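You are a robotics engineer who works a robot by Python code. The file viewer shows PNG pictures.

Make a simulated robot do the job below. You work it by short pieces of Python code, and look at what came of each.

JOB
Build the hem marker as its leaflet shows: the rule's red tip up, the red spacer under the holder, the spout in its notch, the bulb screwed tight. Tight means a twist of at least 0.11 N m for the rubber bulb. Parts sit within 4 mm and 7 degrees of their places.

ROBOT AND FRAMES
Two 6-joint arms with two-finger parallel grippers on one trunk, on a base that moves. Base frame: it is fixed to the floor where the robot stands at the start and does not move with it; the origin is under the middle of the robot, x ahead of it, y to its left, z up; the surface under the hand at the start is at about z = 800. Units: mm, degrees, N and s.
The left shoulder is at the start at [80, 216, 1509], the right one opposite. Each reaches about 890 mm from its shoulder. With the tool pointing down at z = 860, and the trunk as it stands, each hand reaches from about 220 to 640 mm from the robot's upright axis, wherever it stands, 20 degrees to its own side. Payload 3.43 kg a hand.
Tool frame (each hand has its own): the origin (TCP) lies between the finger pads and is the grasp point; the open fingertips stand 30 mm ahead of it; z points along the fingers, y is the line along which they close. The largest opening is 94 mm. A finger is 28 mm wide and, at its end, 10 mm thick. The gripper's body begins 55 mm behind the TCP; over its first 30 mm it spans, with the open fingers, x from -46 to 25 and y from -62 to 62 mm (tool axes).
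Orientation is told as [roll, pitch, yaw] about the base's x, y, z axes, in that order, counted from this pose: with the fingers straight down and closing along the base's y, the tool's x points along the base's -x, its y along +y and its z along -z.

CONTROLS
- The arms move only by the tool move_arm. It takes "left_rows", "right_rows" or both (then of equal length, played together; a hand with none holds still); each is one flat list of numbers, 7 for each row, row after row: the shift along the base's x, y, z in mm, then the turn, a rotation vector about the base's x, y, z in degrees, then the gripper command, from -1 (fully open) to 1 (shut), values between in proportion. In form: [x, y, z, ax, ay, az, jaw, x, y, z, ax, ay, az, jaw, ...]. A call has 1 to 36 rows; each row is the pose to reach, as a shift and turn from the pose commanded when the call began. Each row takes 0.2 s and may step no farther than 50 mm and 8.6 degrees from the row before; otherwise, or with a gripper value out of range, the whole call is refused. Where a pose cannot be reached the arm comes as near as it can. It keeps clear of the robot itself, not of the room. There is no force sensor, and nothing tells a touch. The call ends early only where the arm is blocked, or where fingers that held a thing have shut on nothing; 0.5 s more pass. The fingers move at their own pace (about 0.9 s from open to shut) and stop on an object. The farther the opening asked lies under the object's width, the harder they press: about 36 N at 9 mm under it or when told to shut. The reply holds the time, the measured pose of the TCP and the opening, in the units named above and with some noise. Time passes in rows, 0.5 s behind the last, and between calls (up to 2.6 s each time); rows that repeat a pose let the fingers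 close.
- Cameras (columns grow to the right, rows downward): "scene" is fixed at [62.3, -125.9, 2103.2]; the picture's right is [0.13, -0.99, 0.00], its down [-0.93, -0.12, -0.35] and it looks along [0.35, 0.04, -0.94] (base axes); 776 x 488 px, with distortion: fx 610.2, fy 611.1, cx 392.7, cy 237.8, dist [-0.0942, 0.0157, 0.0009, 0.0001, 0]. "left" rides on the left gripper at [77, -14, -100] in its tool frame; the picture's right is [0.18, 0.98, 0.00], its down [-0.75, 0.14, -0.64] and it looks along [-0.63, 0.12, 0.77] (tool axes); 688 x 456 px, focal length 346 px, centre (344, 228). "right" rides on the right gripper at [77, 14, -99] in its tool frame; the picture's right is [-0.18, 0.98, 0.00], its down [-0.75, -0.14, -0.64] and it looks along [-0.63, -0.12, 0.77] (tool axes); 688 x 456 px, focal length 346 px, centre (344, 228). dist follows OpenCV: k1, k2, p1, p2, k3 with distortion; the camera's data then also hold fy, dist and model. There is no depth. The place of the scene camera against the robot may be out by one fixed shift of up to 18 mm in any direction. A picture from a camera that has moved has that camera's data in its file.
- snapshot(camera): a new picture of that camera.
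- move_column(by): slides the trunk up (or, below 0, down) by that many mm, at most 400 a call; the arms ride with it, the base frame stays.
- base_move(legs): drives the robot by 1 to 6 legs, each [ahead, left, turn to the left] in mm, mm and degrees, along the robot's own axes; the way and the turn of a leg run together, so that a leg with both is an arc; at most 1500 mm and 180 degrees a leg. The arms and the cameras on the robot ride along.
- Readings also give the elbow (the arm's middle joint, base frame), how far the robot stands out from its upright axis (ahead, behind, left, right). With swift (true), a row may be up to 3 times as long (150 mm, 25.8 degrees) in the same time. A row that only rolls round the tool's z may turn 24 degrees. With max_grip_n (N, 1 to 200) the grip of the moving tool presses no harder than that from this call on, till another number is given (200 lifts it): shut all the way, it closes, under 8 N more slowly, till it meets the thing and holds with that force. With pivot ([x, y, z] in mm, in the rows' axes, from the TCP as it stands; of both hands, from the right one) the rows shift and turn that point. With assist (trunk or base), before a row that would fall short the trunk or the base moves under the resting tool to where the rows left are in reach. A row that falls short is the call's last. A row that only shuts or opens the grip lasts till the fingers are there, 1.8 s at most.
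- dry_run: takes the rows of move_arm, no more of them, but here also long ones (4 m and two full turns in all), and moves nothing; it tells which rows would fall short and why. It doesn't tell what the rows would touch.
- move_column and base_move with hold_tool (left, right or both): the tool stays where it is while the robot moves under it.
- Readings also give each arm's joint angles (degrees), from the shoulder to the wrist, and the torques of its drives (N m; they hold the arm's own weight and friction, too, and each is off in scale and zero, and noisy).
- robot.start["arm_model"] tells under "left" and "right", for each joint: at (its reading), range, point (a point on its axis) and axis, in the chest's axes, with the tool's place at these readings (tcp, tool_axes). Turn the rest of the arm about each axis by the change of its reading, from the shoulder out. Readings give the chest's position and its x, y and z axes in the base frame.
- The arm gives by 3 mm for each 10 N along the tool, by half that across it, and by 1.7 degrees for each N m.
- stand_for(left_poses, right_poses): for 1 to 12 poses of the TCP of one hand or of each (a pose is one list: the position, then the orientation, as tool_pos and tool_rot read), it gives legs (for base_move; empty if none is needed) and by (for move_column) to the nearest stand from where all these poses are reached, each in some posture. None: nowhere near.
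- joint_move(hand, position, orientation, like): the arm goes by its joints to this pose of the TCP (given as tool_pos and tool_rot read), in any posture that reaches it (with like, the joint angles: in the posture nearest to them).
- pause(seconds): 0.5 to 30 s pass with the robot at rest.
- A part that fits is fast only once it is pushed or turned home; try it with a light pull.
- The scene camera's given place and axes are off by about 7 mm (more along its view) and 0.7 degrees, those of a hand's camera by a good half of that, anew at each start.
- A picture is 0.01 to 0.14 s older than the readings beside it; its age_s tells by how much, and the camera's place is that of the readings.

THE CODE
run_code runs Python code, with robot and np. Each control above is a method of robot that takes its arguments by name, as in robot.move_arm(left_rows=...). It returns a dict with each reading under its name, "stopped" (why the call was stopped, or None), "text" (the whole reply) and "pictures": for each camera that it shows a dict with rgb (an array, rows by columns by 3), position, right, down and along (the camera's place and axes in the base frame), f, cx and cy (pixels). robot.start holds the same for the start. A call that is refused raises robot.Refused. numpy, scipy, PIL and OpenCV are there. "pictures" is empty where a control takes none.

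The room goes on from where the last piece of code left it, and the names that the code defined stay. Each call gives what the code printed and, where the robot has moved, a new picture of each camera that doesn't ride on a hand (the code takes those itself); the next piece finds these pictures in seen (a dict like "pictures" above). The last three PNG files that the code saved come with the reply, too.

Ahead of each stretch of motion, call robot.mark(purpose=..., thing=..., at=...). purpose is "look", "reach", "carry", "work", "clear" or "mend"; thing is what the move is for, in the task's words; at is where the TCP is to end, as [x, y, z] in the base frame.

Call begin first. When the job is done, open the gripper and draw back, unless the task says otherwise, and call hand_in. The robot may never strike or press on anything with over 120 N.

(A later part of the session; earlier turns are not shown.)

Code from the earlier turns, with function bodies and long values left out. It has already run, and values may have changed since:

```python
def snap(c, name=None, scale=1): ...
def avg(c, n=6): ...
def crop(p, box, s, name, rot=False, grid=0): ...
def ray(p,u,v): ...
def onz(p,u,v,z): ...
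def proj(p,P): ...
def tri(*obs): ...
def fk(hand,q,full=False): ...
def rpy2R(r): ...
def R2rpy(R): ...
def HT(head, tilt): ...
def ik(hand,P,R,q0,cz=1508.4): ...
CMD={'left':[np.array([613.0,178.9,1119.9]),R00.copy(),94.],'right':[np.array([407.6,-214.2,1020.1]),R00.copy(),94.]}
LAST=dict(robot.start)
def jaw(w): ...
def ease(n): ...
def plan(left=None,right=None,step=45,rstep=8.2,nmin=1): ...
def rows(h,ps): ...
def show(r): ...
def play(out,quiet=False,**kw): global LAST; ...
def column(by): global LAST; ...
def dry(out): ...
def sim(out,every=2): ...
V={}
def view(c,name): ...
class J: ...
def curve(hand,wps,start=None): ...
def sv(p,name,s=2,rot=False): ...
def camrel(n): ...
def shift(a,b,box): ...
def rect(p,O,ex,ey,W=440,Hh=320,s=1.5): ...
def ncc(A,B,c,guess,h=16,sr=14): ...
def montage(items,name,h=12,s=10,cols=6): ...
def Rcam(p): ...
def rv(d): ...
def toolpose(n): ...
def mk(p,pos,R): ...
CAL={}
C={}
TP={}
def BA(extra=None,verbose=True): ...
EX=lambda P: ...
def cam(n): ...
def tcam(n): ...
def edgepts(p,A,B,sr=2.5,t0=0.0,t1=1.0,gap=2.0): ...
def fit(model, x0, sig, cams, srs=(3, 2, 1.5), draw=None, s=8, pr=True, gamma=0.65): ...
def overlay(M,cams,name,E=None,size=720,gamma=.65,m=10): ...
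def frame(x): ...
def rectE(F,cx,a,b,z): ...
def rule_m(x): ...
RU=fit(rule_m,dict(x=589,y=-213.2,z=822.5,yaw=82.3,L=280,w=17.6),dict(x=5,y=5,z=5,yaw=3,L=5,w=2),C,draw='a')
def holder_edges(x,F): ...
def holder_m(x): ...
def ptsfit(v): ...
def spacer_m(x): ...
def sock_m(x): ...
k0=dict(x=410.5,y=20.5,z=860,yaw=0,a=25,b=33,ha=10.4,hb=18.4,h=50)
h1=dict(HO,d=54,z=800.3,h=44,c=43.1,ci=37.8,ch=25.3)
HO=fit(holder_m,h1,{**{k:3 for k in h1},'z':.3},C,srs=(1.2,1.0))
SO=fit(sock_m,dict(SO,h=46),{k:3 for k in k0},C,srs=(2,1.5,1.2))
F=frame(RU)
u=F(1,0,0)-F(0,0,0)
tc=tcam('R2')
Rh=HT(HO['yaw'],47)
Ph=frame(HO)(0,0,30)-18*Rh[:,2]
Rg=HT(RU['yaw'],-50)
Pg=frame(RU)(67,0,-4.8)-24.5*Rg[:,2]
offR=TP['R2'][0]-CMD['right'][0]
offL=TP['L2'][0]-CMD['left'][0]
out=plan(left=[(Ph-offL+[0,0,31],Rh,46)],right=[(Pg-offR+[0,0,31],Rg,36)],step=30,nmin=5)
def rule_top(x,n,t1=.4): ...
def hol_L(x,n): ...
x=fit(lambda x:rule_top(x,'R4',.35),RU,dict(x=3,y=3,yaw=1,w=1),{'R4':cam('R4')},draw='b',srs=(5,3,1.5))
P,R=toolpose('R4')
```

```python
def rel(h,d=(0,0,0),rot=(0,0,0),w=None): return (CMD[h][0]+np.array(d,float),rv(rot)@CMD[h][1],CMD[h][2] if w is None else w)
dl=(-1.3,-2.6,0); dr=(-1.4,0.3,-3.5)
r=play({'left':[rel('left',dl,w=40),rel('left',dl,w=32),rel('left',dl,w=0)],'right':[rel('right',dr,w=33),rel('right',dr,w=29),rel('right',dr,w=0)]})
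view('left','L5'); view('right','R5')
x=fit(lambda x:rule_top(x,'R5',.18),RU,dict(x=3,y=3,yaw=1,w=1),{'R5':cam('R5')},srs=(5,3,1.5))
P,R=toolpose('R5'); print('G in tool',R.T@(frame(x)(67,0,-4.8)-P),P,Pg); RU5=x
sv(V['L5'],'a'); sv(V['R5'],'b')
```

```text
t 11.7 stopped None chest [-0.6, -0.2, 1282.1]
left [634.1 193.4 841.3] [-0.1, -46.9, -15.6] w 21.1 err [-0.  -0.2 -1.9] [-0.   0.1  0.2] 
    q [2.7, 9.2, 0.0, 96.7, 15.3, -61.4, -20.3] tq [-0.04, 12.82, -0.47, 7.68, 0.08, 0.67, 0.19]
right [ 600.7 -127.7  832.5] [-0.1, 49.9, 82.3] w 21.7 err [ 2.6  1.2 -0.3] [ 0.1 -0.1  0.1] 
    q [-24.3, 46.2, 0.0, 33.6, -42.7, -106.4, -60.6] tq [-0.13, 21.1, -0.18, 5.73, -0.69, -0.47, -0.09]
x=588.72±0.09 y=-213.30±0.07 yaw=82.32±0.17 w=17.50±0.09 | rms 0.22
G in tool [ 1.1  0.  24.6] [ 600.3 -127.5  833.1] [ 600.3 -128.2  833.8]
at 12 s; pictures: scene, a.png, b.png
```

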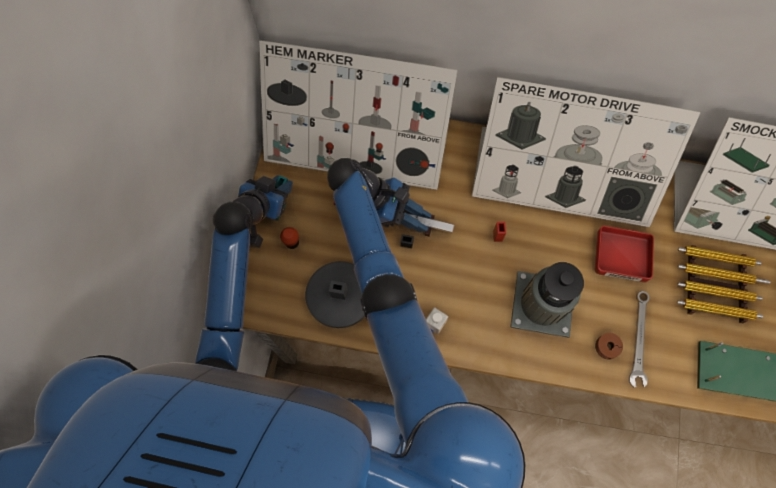

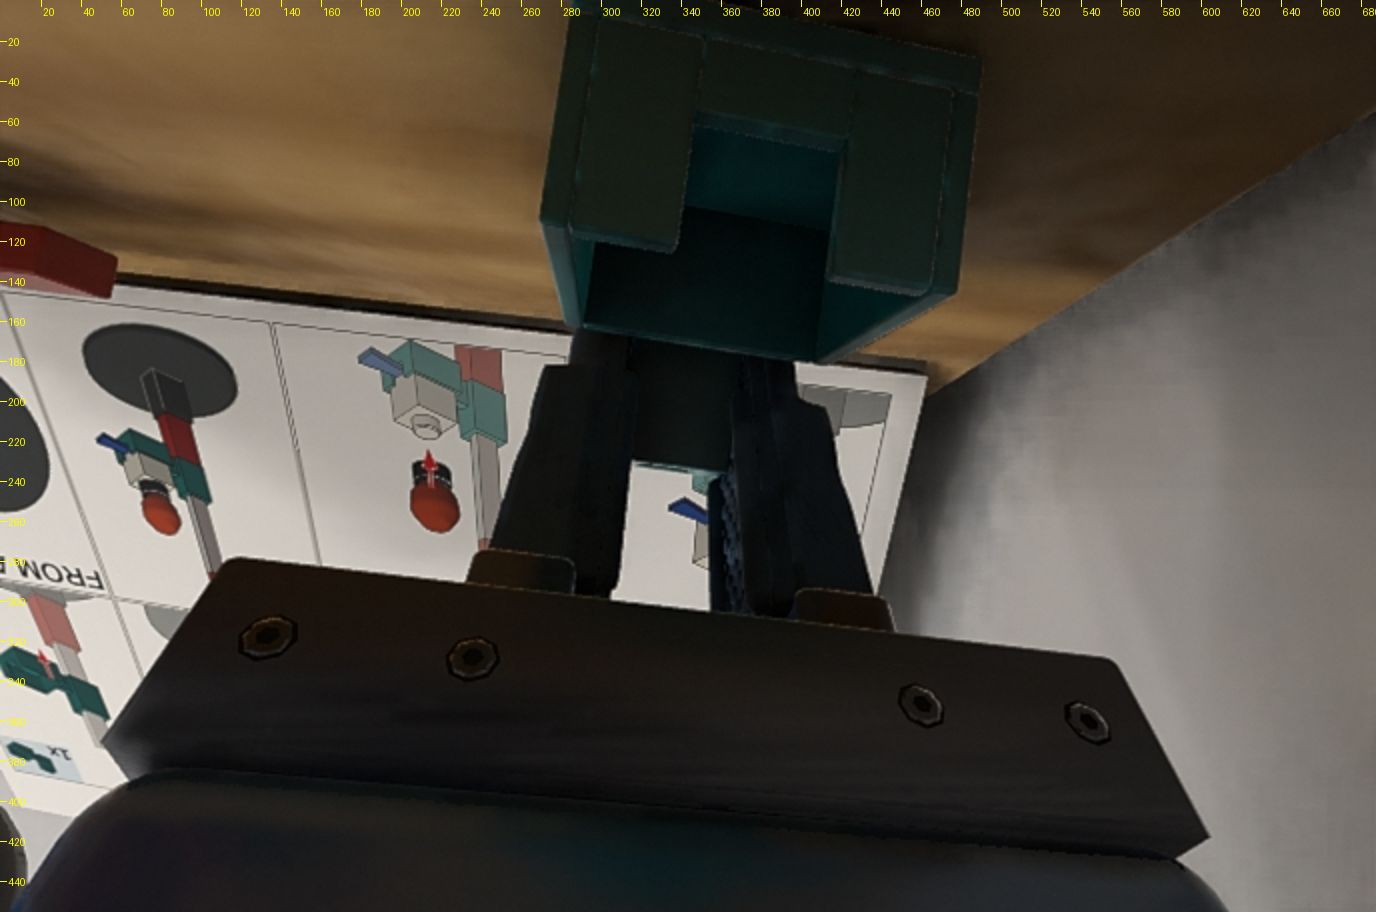

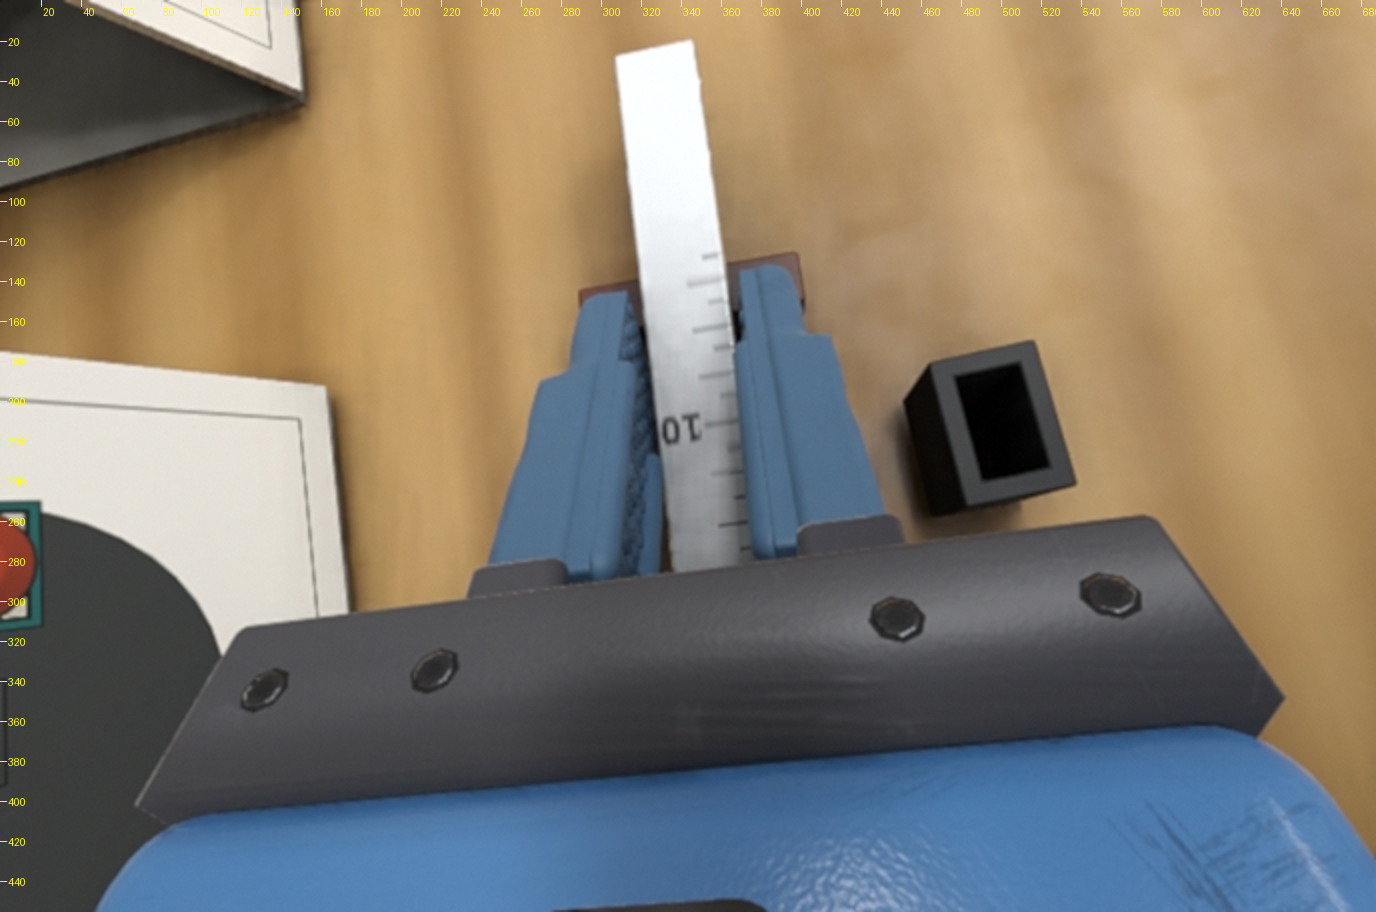

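```python
view('left','L5b'); view('right','R5b'); camrel('R5'); camrel('R5b')
crop(V['R5b'],(230,0,470,300),4,'a',grid=10)
p=dict(V['L5b']); p['rgb']=(255*(p['rgb']/255.)**0.5).astype(np.uint8); crop(p,(220,0,520,310),4,'b',grid=10)
```

```text
R5 [ 589.6 -100.1  956.2] cam in tool [  76.9   12.3 -100.3] [-29.1, -35.08, 95.87] 0.015
R5b [ 589.6 -100.1  956.2] cam in tool [  76.9   12.3 -100.3] [-29.1, -35.08, 95.87] 0.015
at 12 s; pictures: a.png, b.png
```

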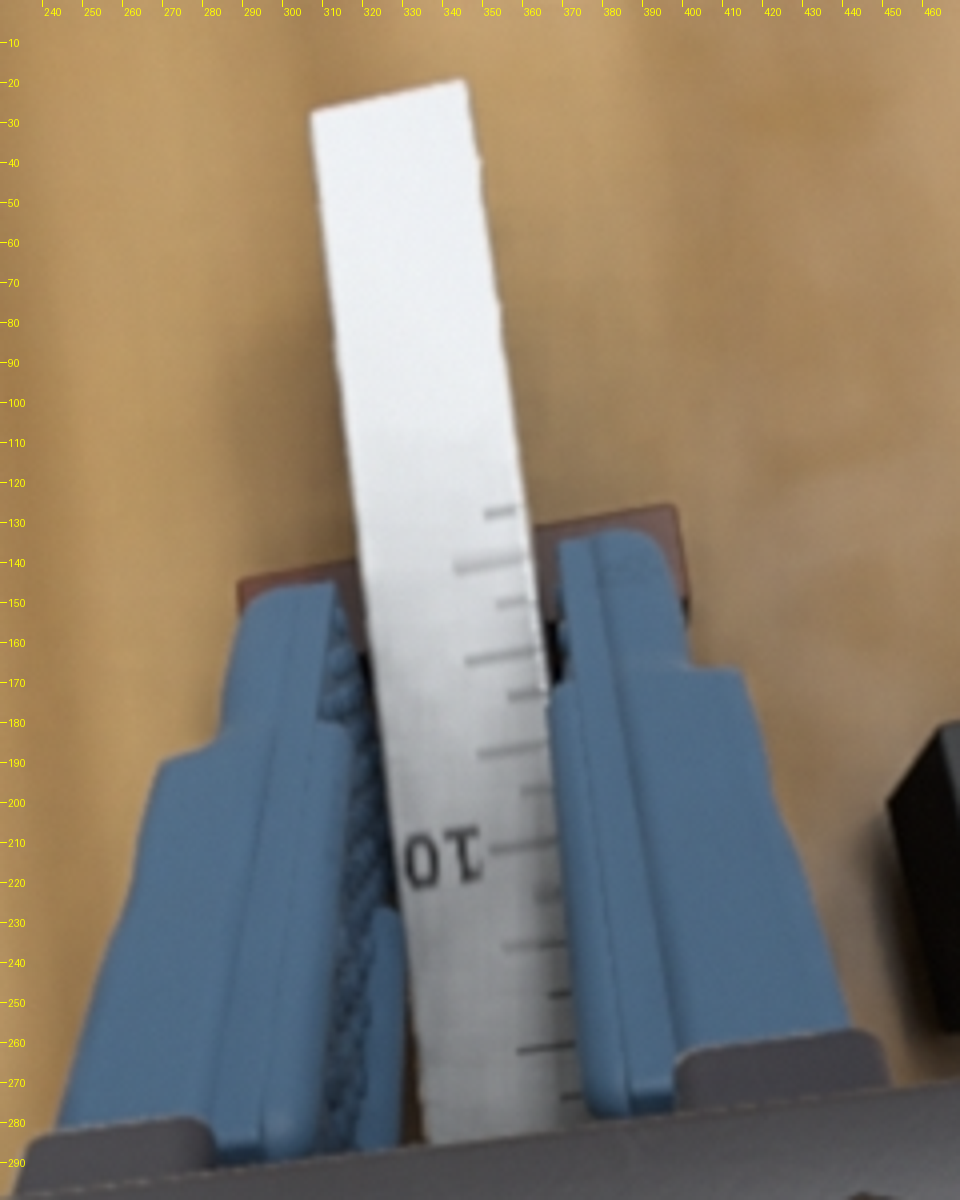

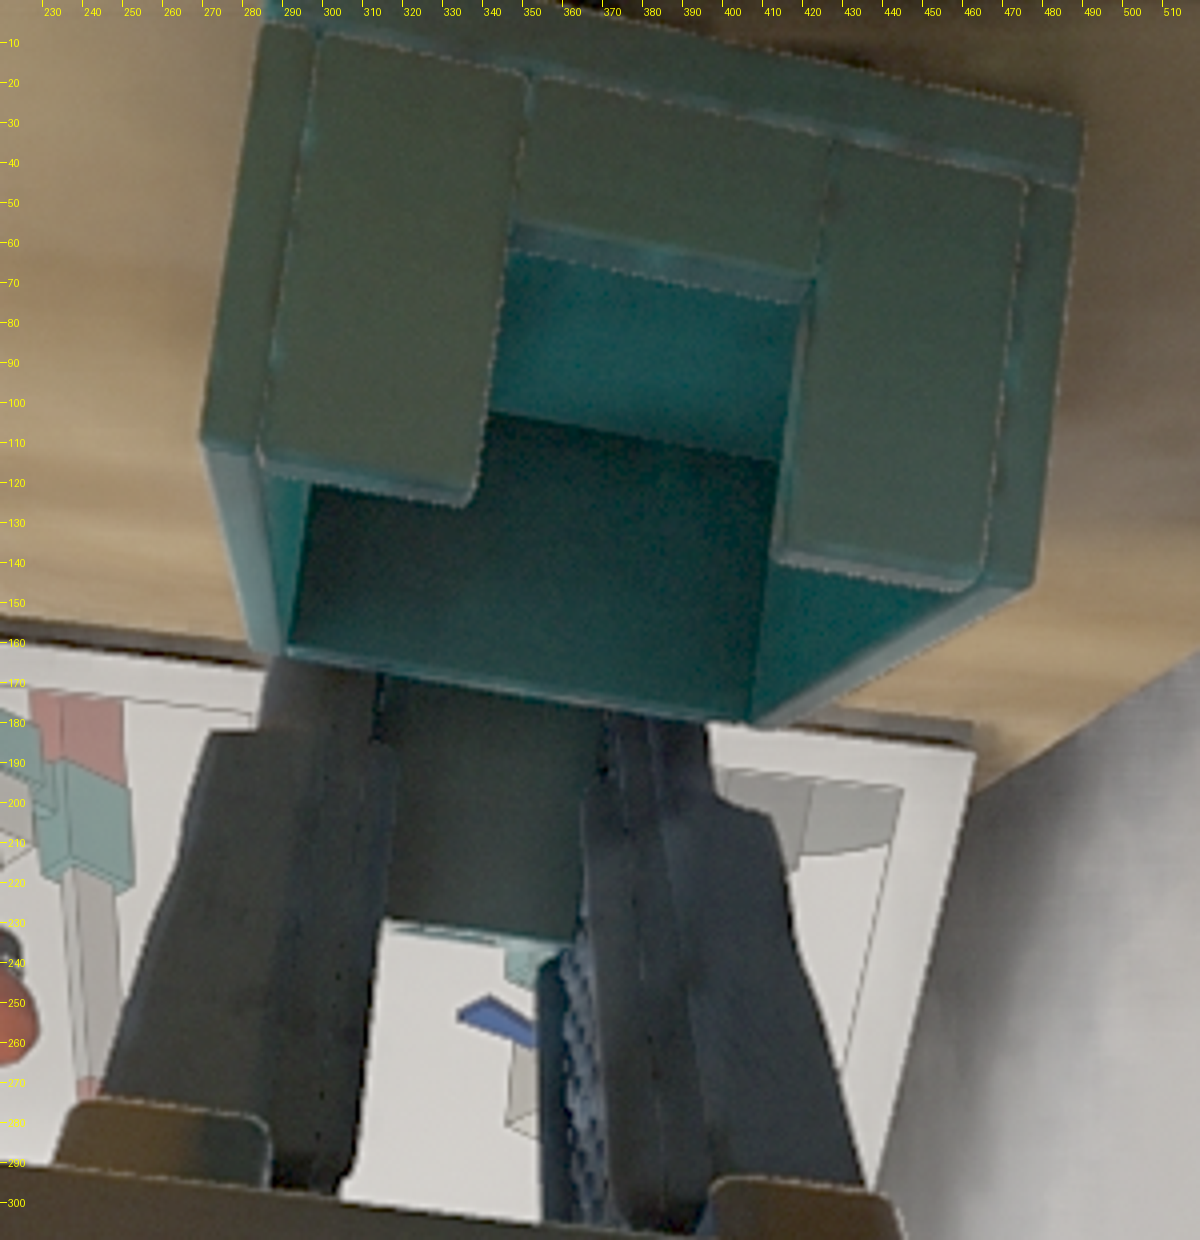

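```python
def pause(s=0.5):
    global LAST
    LAST=robot.pause(seconds=s); show(LAST)
pause()
view('left','L6'); view('right','R6')
crop(V['R6'],(230,0,470,300),4,'a',grid=10)
```

```text
t 12.2 stopped None chest [-0.6, -0.2, 1282.1]
left [634.1 193.4 841.3] [-0.1, -46.9, -15.6] w 21.1 err [-0.  -0.2 -1.9] [-0.   0.1  0.2] 
    q [2.7, 9.2, 0.0, 96.7, 15.3, -61.4, -20.3] tq [-0.15, 12.83, -0.52, 7.39, 0.05, 0.72, 0.17]
right [ 600.7 -127.8  832.5] [-0.1, 49.9, 82.3] w 21.7 err [ 2.6  1.1 -0.3] [ 0.1 -0.1  0.1] 
    q [-24.3, 46.2, 0.0, 33.6, -42.7, -106.4, -60.6] tq [-0.16, 21.13, -0.05, 5.23, -0.66, -0.48, -0.08]
at 12 s; pictures: scene, a.png
```

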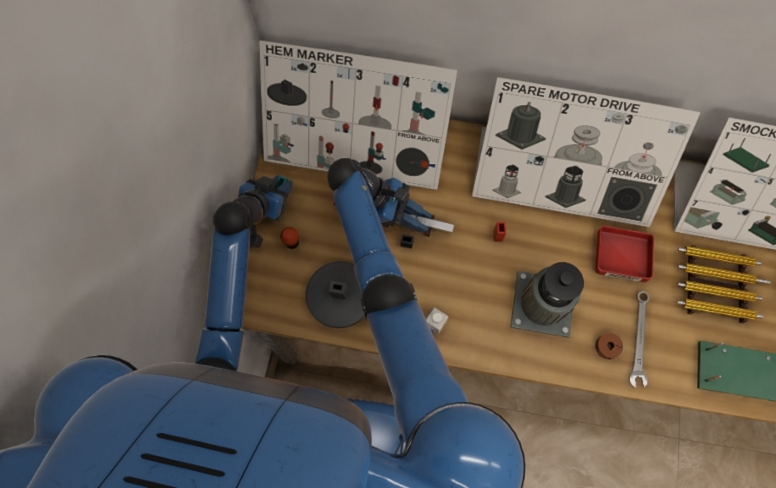

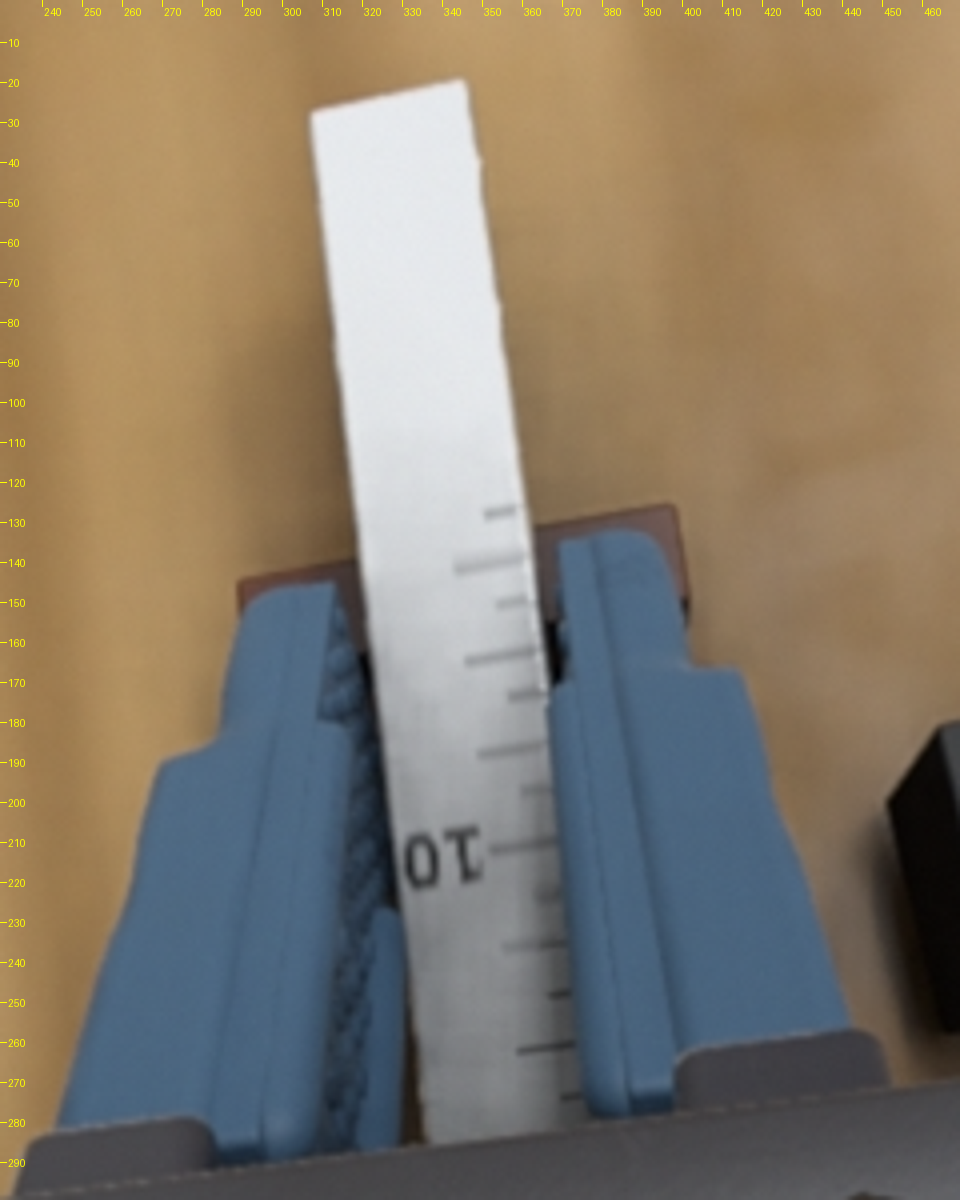

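```python
def onplane(p,u,v,n,d):
    o,r_=ray(p,u,v); n=np.array(n,float); return o+r_*(d-o@n)/(r_@n)
tc=tcam('R6')
for nm,uv,xx in [('near lip R6',(314,181),14),('far lip R6',(326,226.5),-12),('far lip R6',(326,226.5),-14),('near lip R2',(273,186.5),14),('far lip R2',(293,233),-14),('far lip R2 r',(414,215),-14),('lip edge R2',(277.5,195),13),('lip edge R2 r',(409.5,170),13),('far edge',(295,240),-13),('far edge',(412.2,220),-13)]:
    X=onplane(tc,*uv,[1,0,0],xx); P,R=toolpose('R6'); print(nm,X,'world',P+R@X)
P,R=toolpose('L6'); F=frame(dict(HO,x=645.8,y=190,z=800.3,h=44.3))
for q in [(-14.4,0,44.3),(14.4,0,44.3),(-14.4,0,20),(0,0,30)]: print('sleeve in tool',R.T@(F(*q)-P))
```

```text
near lip R6 [14.  -9.2  1.2] world [ 608.1 -138.7  843. ]
far lip R6 [-12.  -11.    7.5] world [ 611.4 -127.   819.1]
far lip R6 [-14.  -11.5   9.9] world [ 611.9 -127.6  816. ]
near lip R2 [ 14.  -24.1   2. ] world [ 622.8 -141.2  842.5]
far lip R2 [-14.  -25.6   8.8] world [ 626.  -128.7  816.8]
far lip R2 r [-14.   24.8   9.1] world [ 576.  -122.2  816.6]
lip edge R2 [ 13.  -22.1  -2.3] world [ 621.3 -137.1  844.6]
lip edge R2 r [13.  23.4  0.1] world [ 576.  -132.8  843. ]
far edge [-13.  -23.9   3. ] world [ 624.7 -124.7  821.2]
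far edge [-13.   23.5   5. ] world [ 577.6 -119.9  820. ]
sleeve in tool [-1.5  0.4 -3.9]
sleeve in tool [-21.2   0.4  17.1]
sleeve in tool [16.2  0.5 12.8]
sleeve in tool [-0.9  0.4 16.4]
at 12 s; pictures: none, as the robot has not moved
```

```python
robot.mark(purpose='mend',thing='rule',at=[600,-128,837])
d=(0,0.5,4.5)
r=play({'right':[rel('right',w=28),rel('right',d,w=28),rel('right',d,w=28),rel('right',d,w=0)]})
view('right','R7'); crop(V['R7'],(230,0,470,300),4,'a',grid=10)
x=fit(lambda x:rule_top(x,'R7',.18),RU,dict(x=3,y=3,yaw=1,w=1),{'R7':cam('R7')},srs=(5,3,1.5))
P,R=toolpose('R7'); print('G in tool',R.T@(frame(x)(67,0,-4.8)-P),P); RU7=x
```

```text
t 13.9 stopped None chest [-0.5, -0.2, 1282.1]
left [634.2 193.6 841.3] [-0.1, -46.9, -15.8] w 21.1 err [ 0.1 -0.  -1.9] [-0.   0.1 -0. ] 
    q [2.7, 9.2, 0.0, 96.7, 15.3, -61.4, -20.3] tq [-0.41, 12.58, -0.32, 7.22, 0.15, 0.63, 0.13]
right [ 600.5 -127.2  837.9] [0.0, 49.8, 82.4] w 17.5 err [2.4 1.2 0.6] [ 0.2 -0.   0.1] 
    q [-24.2, 45.6, 0.0, 35.6, -43.0, -107.4, -61.7] tq [-0.06, 21.68, -0.18, 5.47, -0.73, -0.44, -0.07]
x=588.76±0.09 y=-213.89±0.07 yaw=82.59±0.17 w=17.54±0.09 | rms 0.25
G in tool [-2.1 -0.1 28. ] [ 600.  -127.6  837.7]
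at 14 s; pictures: scene, a.png
```

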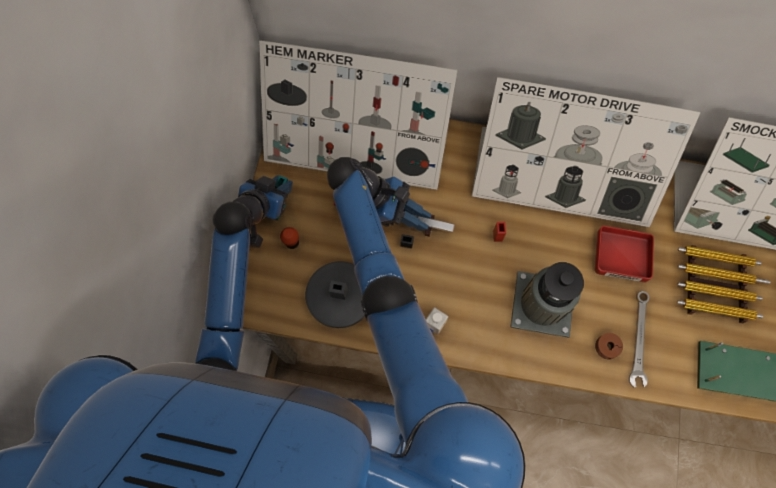

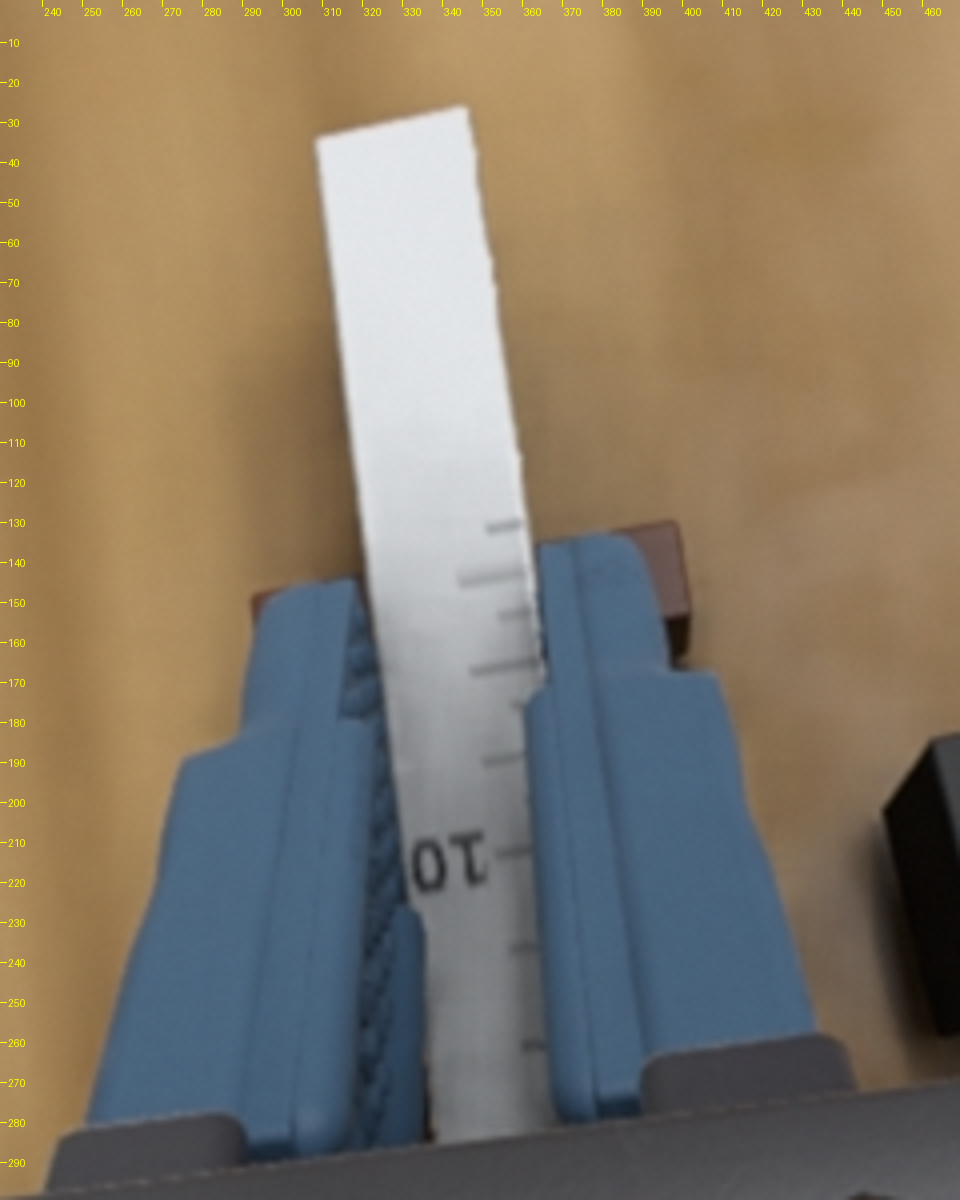

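```python
def Rof(x): return rv([x.get('rx',0),x.get('ry',0),0])@rv([0,0,x['yaw']])
P,R=toolpose('R7')
Rr=Rof(RU7); Rr=np.c_[-Rr[:,2],Rr[:,1],Rr[:,0]]     # upright rule frame: x thickness (away from hand), y width, z to red tip
INH={'rule':(R.T@(frame(RU7)(0,0,-4.8)-P),R.T@Rr)}
P,R=toolpose('L6'); hx=dict(HO,x=645.8,y=190,z=800.3)
INH['holder']=(R.T@(frame(hx)(0,0,0)-P),R.T@Rof(hx))
def toolfor(part,pos,Robj):
    t,Ri=INH[part]; R=Robj@Ri.T; return np.array(pos,float)-R@t,R
def toolcam(h,campos,R): return np.array(campos,float)-R@CAL[h][0]
robot.mark(purpose='carry',thing='rule (right hand) and holder (left hand)',at=[391,22,975])
r=column(147)
view('right','R8'); view('left','L8')
print('slip',shift('R7','R8',(290,10,370,120)))
Pr,Rr_=toolfor('rule',[SO['x']-6,SO['y'],SO['z']+22],rv([0,0,SO['yaw']])); print(Pr,R2rpy(Rr_))
Rl=HT(-68,47); Pl=toolcam('left',[425,195,927],Rl); print(Pl)
out=plan(left=[(Pl+[20,25,45],HT(-58,47),0),(Pl,Rl,0)],right=[(Pr,Rr_,0)],rstep=7.5); sim(out,3); dry(out)
print([ (p+R@INH['rule'][0]).round().tolist() for p,R,w in out['right'][::2]])
print([ (p+R@(INH['rule'][0]+INH['rule'][1][:,2]*279)).round().tolist() for p,R,w in out['right'][::2]])
sv(V['R8'],'a',1.5); sv(V['L8'],'b',1.5)
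```

```text
t 16.2 stopped None chest [0.6, 0.8, 1428.7]
left [633.4 194.6 986.6] [-0.1, -46.9, -15.6] w 21.1 err [-0.7  1.  -3.6] [-0.   0.1  0.2] 
    q [2.7, 9.1, 0.0, 96.7, 15.3, -61.3, -20.3] tq [-0.46, 14.4, -0.37, 9.11, 0.27, 0.91, 0.18]
right [ 601. -127.  984.] [0.1, 50.1, 82.5] w 17.0 err [ 2.9  1.4 -0.3] [-0.1  0.1  0.1] 
    q [-24.3, 45.6, 0.0, 35.7, -43.0, -107.5, -61.7] tq [-0.17, 22.89, -0.06, 6.13, -0.93, -0.61, -0.11]
slip ((0.20508917214201716, -0.3749552630282338), 0.5768534243106842)
[385.8  22.  970. ] [  0.3 -40.2  -4.6]
[483.8  80.5 918. ]
left 0 [629.7 191.6 990.2] [  2.8   8.6   0.   97.7  16.3 -62.1 -21.6] 0.0
left 3 [596.1 174.7 988.7] [  3.8   4.8   0.  102.3  23.4 -66.  -31.3] 0.0
left 6 [564.5 155.4 984.5] [  4.3   1.8   0.  105.   29.9 -70.1 -40.7] 0.0
left 9 [536.5 134.8 977.4] [  4.2  -0.3   0.  106.1  35.2 -74.1 -49.3] 0.0
left 12 [511.8 113.2 967.3] [  3.4  -1.4   0.  105.5  39.4 -77.9 -57.3] 0.0
left 15 [490.9  90.3 939.1] [  1.7  -1.8   0.  100.8  42.8 -79.1 -66.6] 0.0
left 17 [483.8  80.5 918. ] [  0.7  -1.5   0.   96.7  44.1 -78.3 -71.3] 0.0
right 0 [ 593.5 -125.2  984. ] [ -24.5   43.1    0.    41.   -42.1 -109.3  -61. ] 0.0
right 3 [556.7 -99.1 981.5] [ -25.8   32.2    0.    65.3  -33.2 -114.8  -47.9] 0.0
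right 4 [543.7 -89.9 980.7] [ -26.4   28.9    0.    72.1  -30.2 -115.   -42. ] 2.0
right 5 [530.8 -80.7 979.8] [ -27.2   25.6    0.    78.6  -27.4 -115.   -35.8] 2.1
right 6 [517.8 -71.6 978.9] [ -28.    22.5    0.    84.5  -24.7 -115.   -29.2] 0.0
right 9 [479.  -44.  976.3] [ -31.9   12.7    0.    99.8  -19.5 -109.6   -8.2] 0.0
right 12 [440.2 -16.5 973.7] [-38.7   2.9   0.  110.6 -19.9 -99.7  15.1] 0.0
right 15 [401.3  11.  971. ] [-49.6  -5.4   0.  115.5 -28.2 -88.5  42.7] 0.0
right 17 [385.8  22.  970. ] [-55.   -7.6   0.  115.4 -33.8 -85.4  55.5] 0.0
every row is in reach
[[581.0, -211.0, 962.0], [550.0, -188.0, 948.0], [520.0, -161.0, 933.0], [493.0, -133.0, 919.0], [470.0, -102.0, 906.0], [450.0, -71.0, 895.0], [434.0, -40.0, 888.0], [419.0, -10.0, 884.0], [408.0, 16.0, 883.0]]
[[624.0, 65.0, 969.0], [625.0, 76.0, 996.0], [619.0, 81.0, 1029.0], [606.0, 79.0, 1061.0], [584.0, 72.0, 1092.0], [552.0, 60.0, 1119.0], [513.0, 47.0, 1141.0], [465.0, 33.0, 1155.0], [415.0, 22.0, 1162.0]]
at 16 s; pictures: scene, a.png, b.png
```

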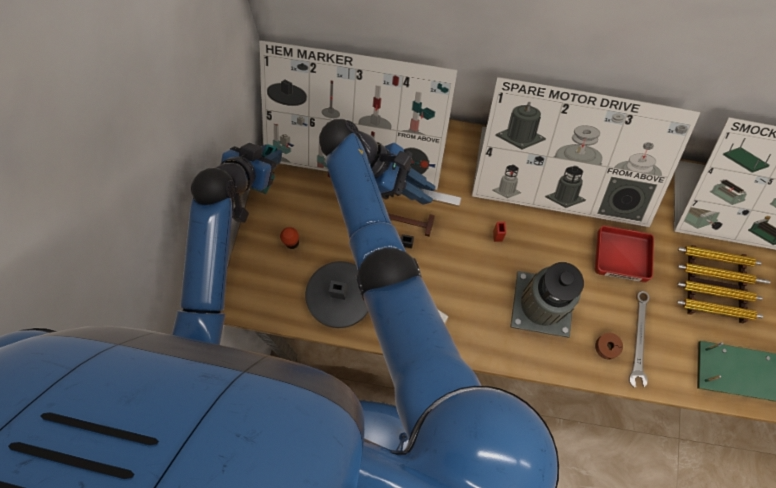

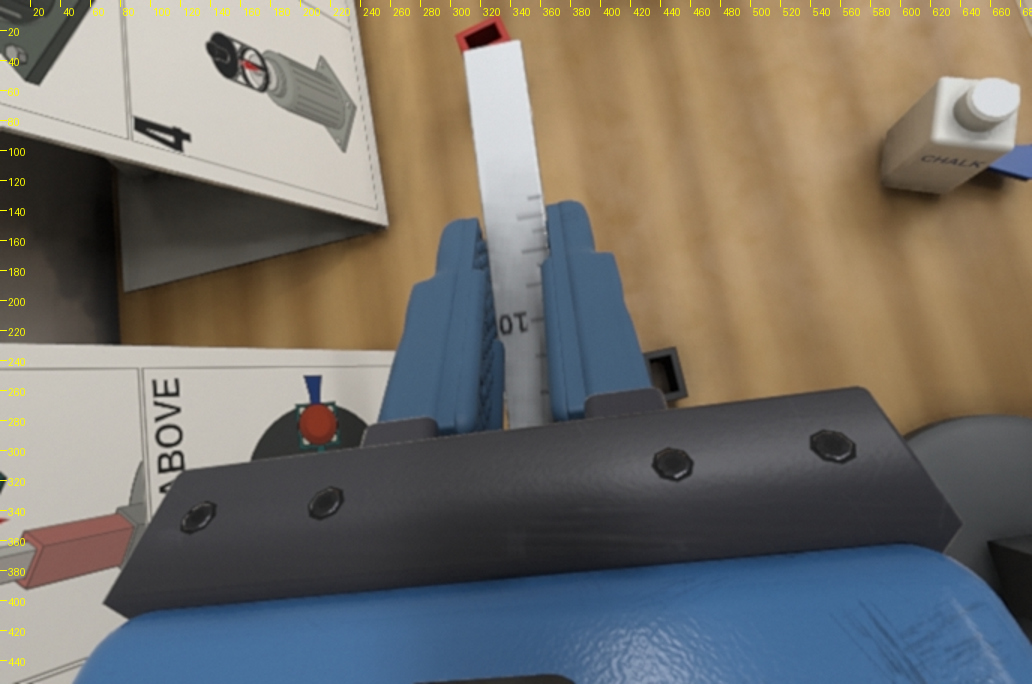

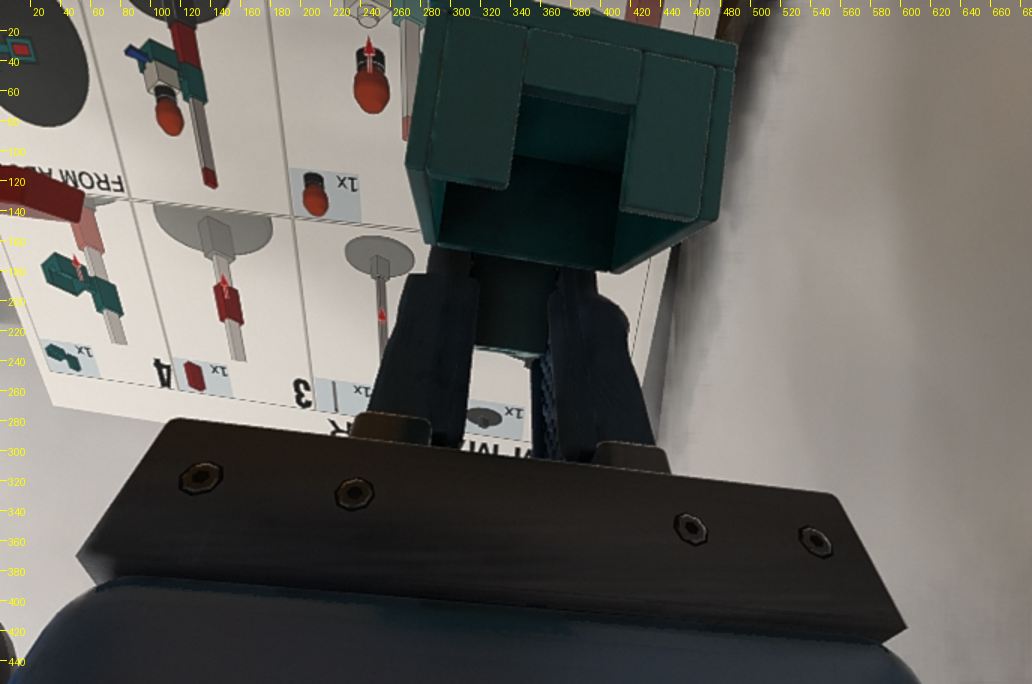

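```python
def lag(out,h,n):
    o={k:list(v) for k,v in out.items()}
    for k in o: o[k]=[tuple(CMD[k])]*n+o[k] if k==h else o[k]+[o[k][-1]]*n
    return o
oL=plan(left=[(Pl+[20,25,45],HT(-58,47),0),(Pl,Rl,0)],nmin=16)['left']
oR=plan(right=[(Pr,Rr_,0)],nmin=20)['right']
oR=[(p-[0,0,16*np.sin(np.pi*min(1,t/0.7))**2],R,w) for (p,R,w),t in zip(oR,ease(20))]
out={'left':[tuple(CMD['left'])]*4+oL,'right':oR}; sim({'right':oR},6); dry(out)
r=play(out)
sv(view('left','L9'),'a',2); sv(view('right','R9'),'b',2); view('scene','S9');
```

```text
right 0 [ 594.  -125.6  984. ] [ -24.4   43.3    0.    40.5  -42.2 -109.1  -61.1] 0.0
right 6 [526.5 -77.7 963.6] [ -27.4   24.3    0.    78.2  -25.9 -113.   -32.4] 0.0
right 12 [457.3 -28.7 974.4] [ -35.2    7.1    0.   106.5  -18.9 -104.4    4.4] 0.0
right 18 [389.8  19.1 970.3] [-53.6  -7.1   0.  115.5 -32.2 -86.1  52.1] 0.0
right 19 [385.8  22.  970. ] [-55.   -7.6   0.  115.4 -33.8 -85.4  55.5] 0.0
every row is in reach
t 20.7 stopped None chest [1.4, -0.6, 1429.9]
left [480.3  80.5 917. ] [0.1, -46.8, -67.9] w 21.1 err [-3.5  0.  -1. ] [0.2 0.  0.2] 
    q [0.4, -2.0, 0.0, 97.1, 43.8, -78.0, -71.1] tq [-0.73, 9.8, -0.29, 8.1, 0.93, 0.33, 0.21]
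right [387.4  22.5 969.8] [0.6, -40.0, -4.7] w 17.0 err [ 1.6  0.5 -0.2] [0.3 0.2 0.1] 
    q [-54.7, -7.5, 0.0, 115.3, -33.5, -85.1, 55.2] tq [0.26, 7.43, -0.34, 7.07, -0.67, 0.68, -0.1]
at 21 s; pictures: scene, a.png, b.png
```

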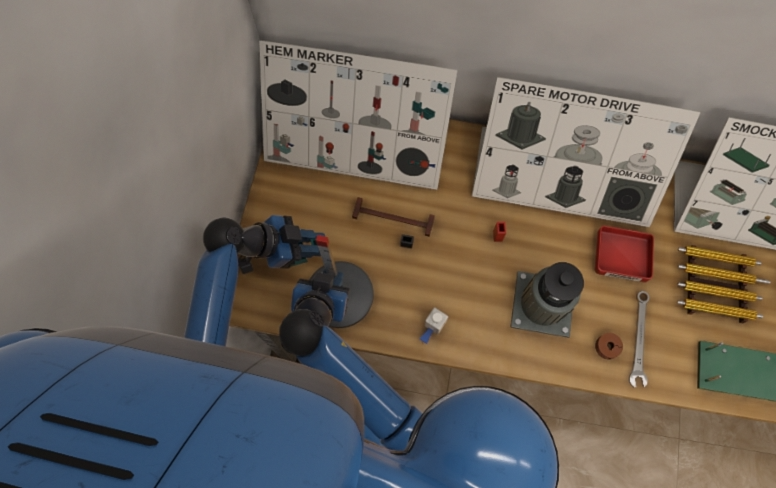

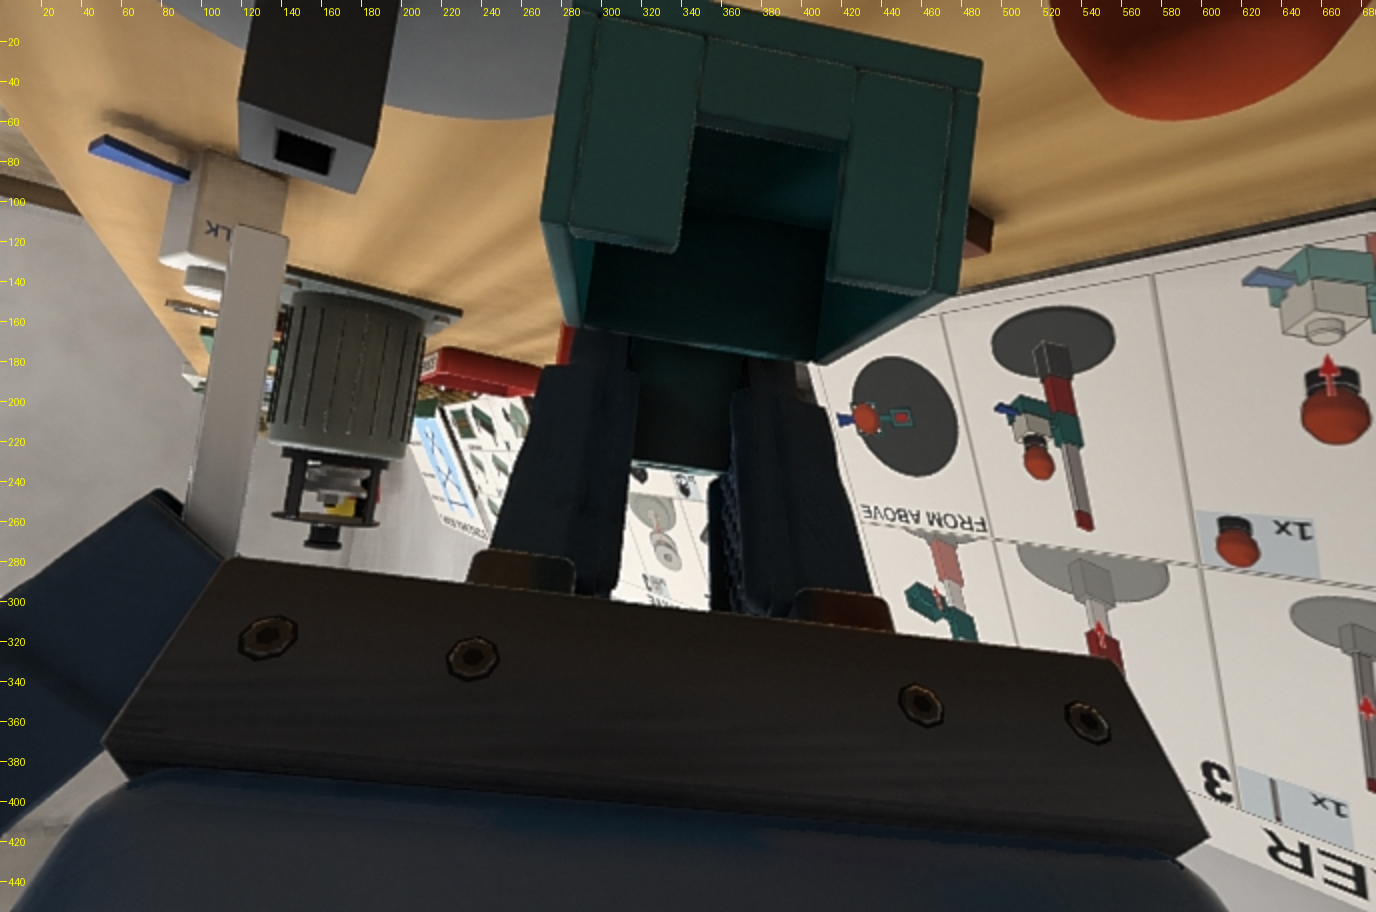

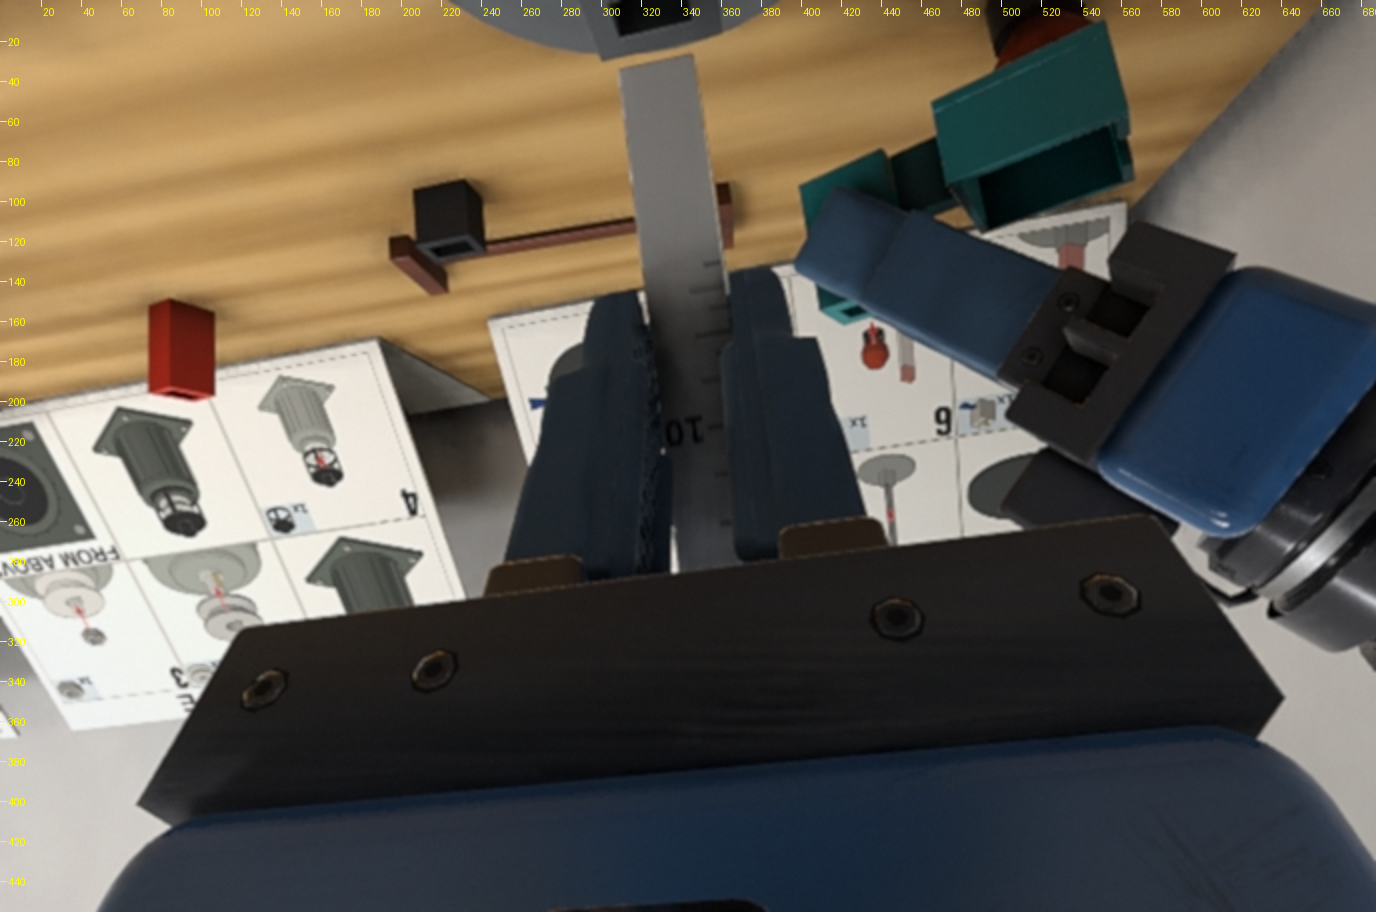

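```python
def shiftE(es,d): return [(e[0]+d,e[1]+d,*e[2:]) for e in es]
def sub(x,pre): return {k[len(pre):]:v for k,v in x.items() if k.startswith(pre)}
def ins_m(x,nl,nr,near=False):
    s=sub(x,'s_'); r_=sub(x,'r_'); F=frame(s)
    top=rectE(F,0,s['a'],s['b'],0); hole=rectE(F,0,s['ha'],s['hb'],0); bot=rectE(F,0,s['a'],s['b'],-20)
    G=frame(dict(r_,x=s['x']+r_['x'],y=s['y']+r_['y'],z=s['z']+r_['z'])); ft=rectE(G,0,r_['t'],r_['w'],0); up=rectE(G,0,r_['t'],r_['w'],48)
    v=lambda i:(ft[i][0],up[i][0])
    L=(top+hole if not near else top[1:]+[hole[2]])+[(top[i][0],bot[i][0]) for i in (2,3)]+[ft[2],v(2),v(3)]
    Rr=([top[0],top[1],top[2],hole[0],hole[1],hole[2]] if not near else [top[0],top[2],(*top[1],0,.18),(*top[1],.82,1),top[3],hole[3],(*hole[0],0,.45),(*hole[2],.55,1)])+[ft[3],v(0),v(3)]
    return {nl:shiftE(L,np.array([x['dx'],x['dy'],x['dz']])),nr:Rr}
def inhand_world(part,n):
    P,R=toolpose(n); t,Ri=INH[part]; Ro=R@Ri; z=Ro[:,2]
    return dict(zip('xyz',P+R@t),rx=np.degrees(-z[1]),ry=np.degrees(z[0]),yaw=np.degrees(np.arctan2(Ro[1,0],Ro[0,0])))
w=inhand_world('rule','R9'); print(w)
print([onz(cam('L9'),*q,861) for q in [(118,49),(187,72.5),(177.5,95.5),(119.3,78.5)]])
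x0={'s_'+k:SO[k] for k in ('x','y','z','yaw','a','b')}; x0.update(s_ha=10.2,s_hb=18.2,dx=0,dy=0,dz=0,r_t=9.6,r_w=17.5,r_x=w['x']-SO['x'],r_y=w['y']-SO['y'],r_z=w['z']-SO['z'],r_rx=w['rx'],r_ry=w['ry'],r_yaw=w['yaw'])
sg={k:2 for k in x0}; sg.update(dx=1,dy=1,dz=1,r_w=.1,r_yaw=.3,s_z=.7)
X9=fit(lambda x:ins_m(x,'L9','R9'),x0,sg,{n:cam(n) for n in ('L9','R9')},srs=(5,3,2,1.3),draw='a')
```

```text
{'x': np.float64(406.53447222643854), 'y': np.float64(22.510766376709157), 'z': np.float64(882.394949846198), 'rx': np.float64(0.27754836304707436), 'ry': np.float64(0.07956291622418828), 'yaw': np.float64(-4.288181971756586)}
[array([400.1,  36.4, 861. ]), array([424.5,  35.8, 861. ]), array([422.6,   4.7, 861. ]), array([398.1,   4.2, 861. ])]
s_x=410.98±0.60 s_y=22.21±0.12 s_z=861.26±0.56 s_yaw=-3.77±0.14 s_a=24.49±0.21 s_b=32.26±0.19 s_ha=10.74±0.15 s_hb=18.60±0.28 dx=0.43±0.64 dy=-1.78±1.38 dz=0.29±0.49 r_t=9.95±0.12 r_w=17.52±0.09 r_x=-4.83±0.10 r_y=0.39±0.14 r_z=21.53±0.18 r_rx=-0.08±0.23 r_ry=0.02±0.16 r_yaw=-4.43±0.35 | rms 0.66
at 21 s; pictures: a.png
```

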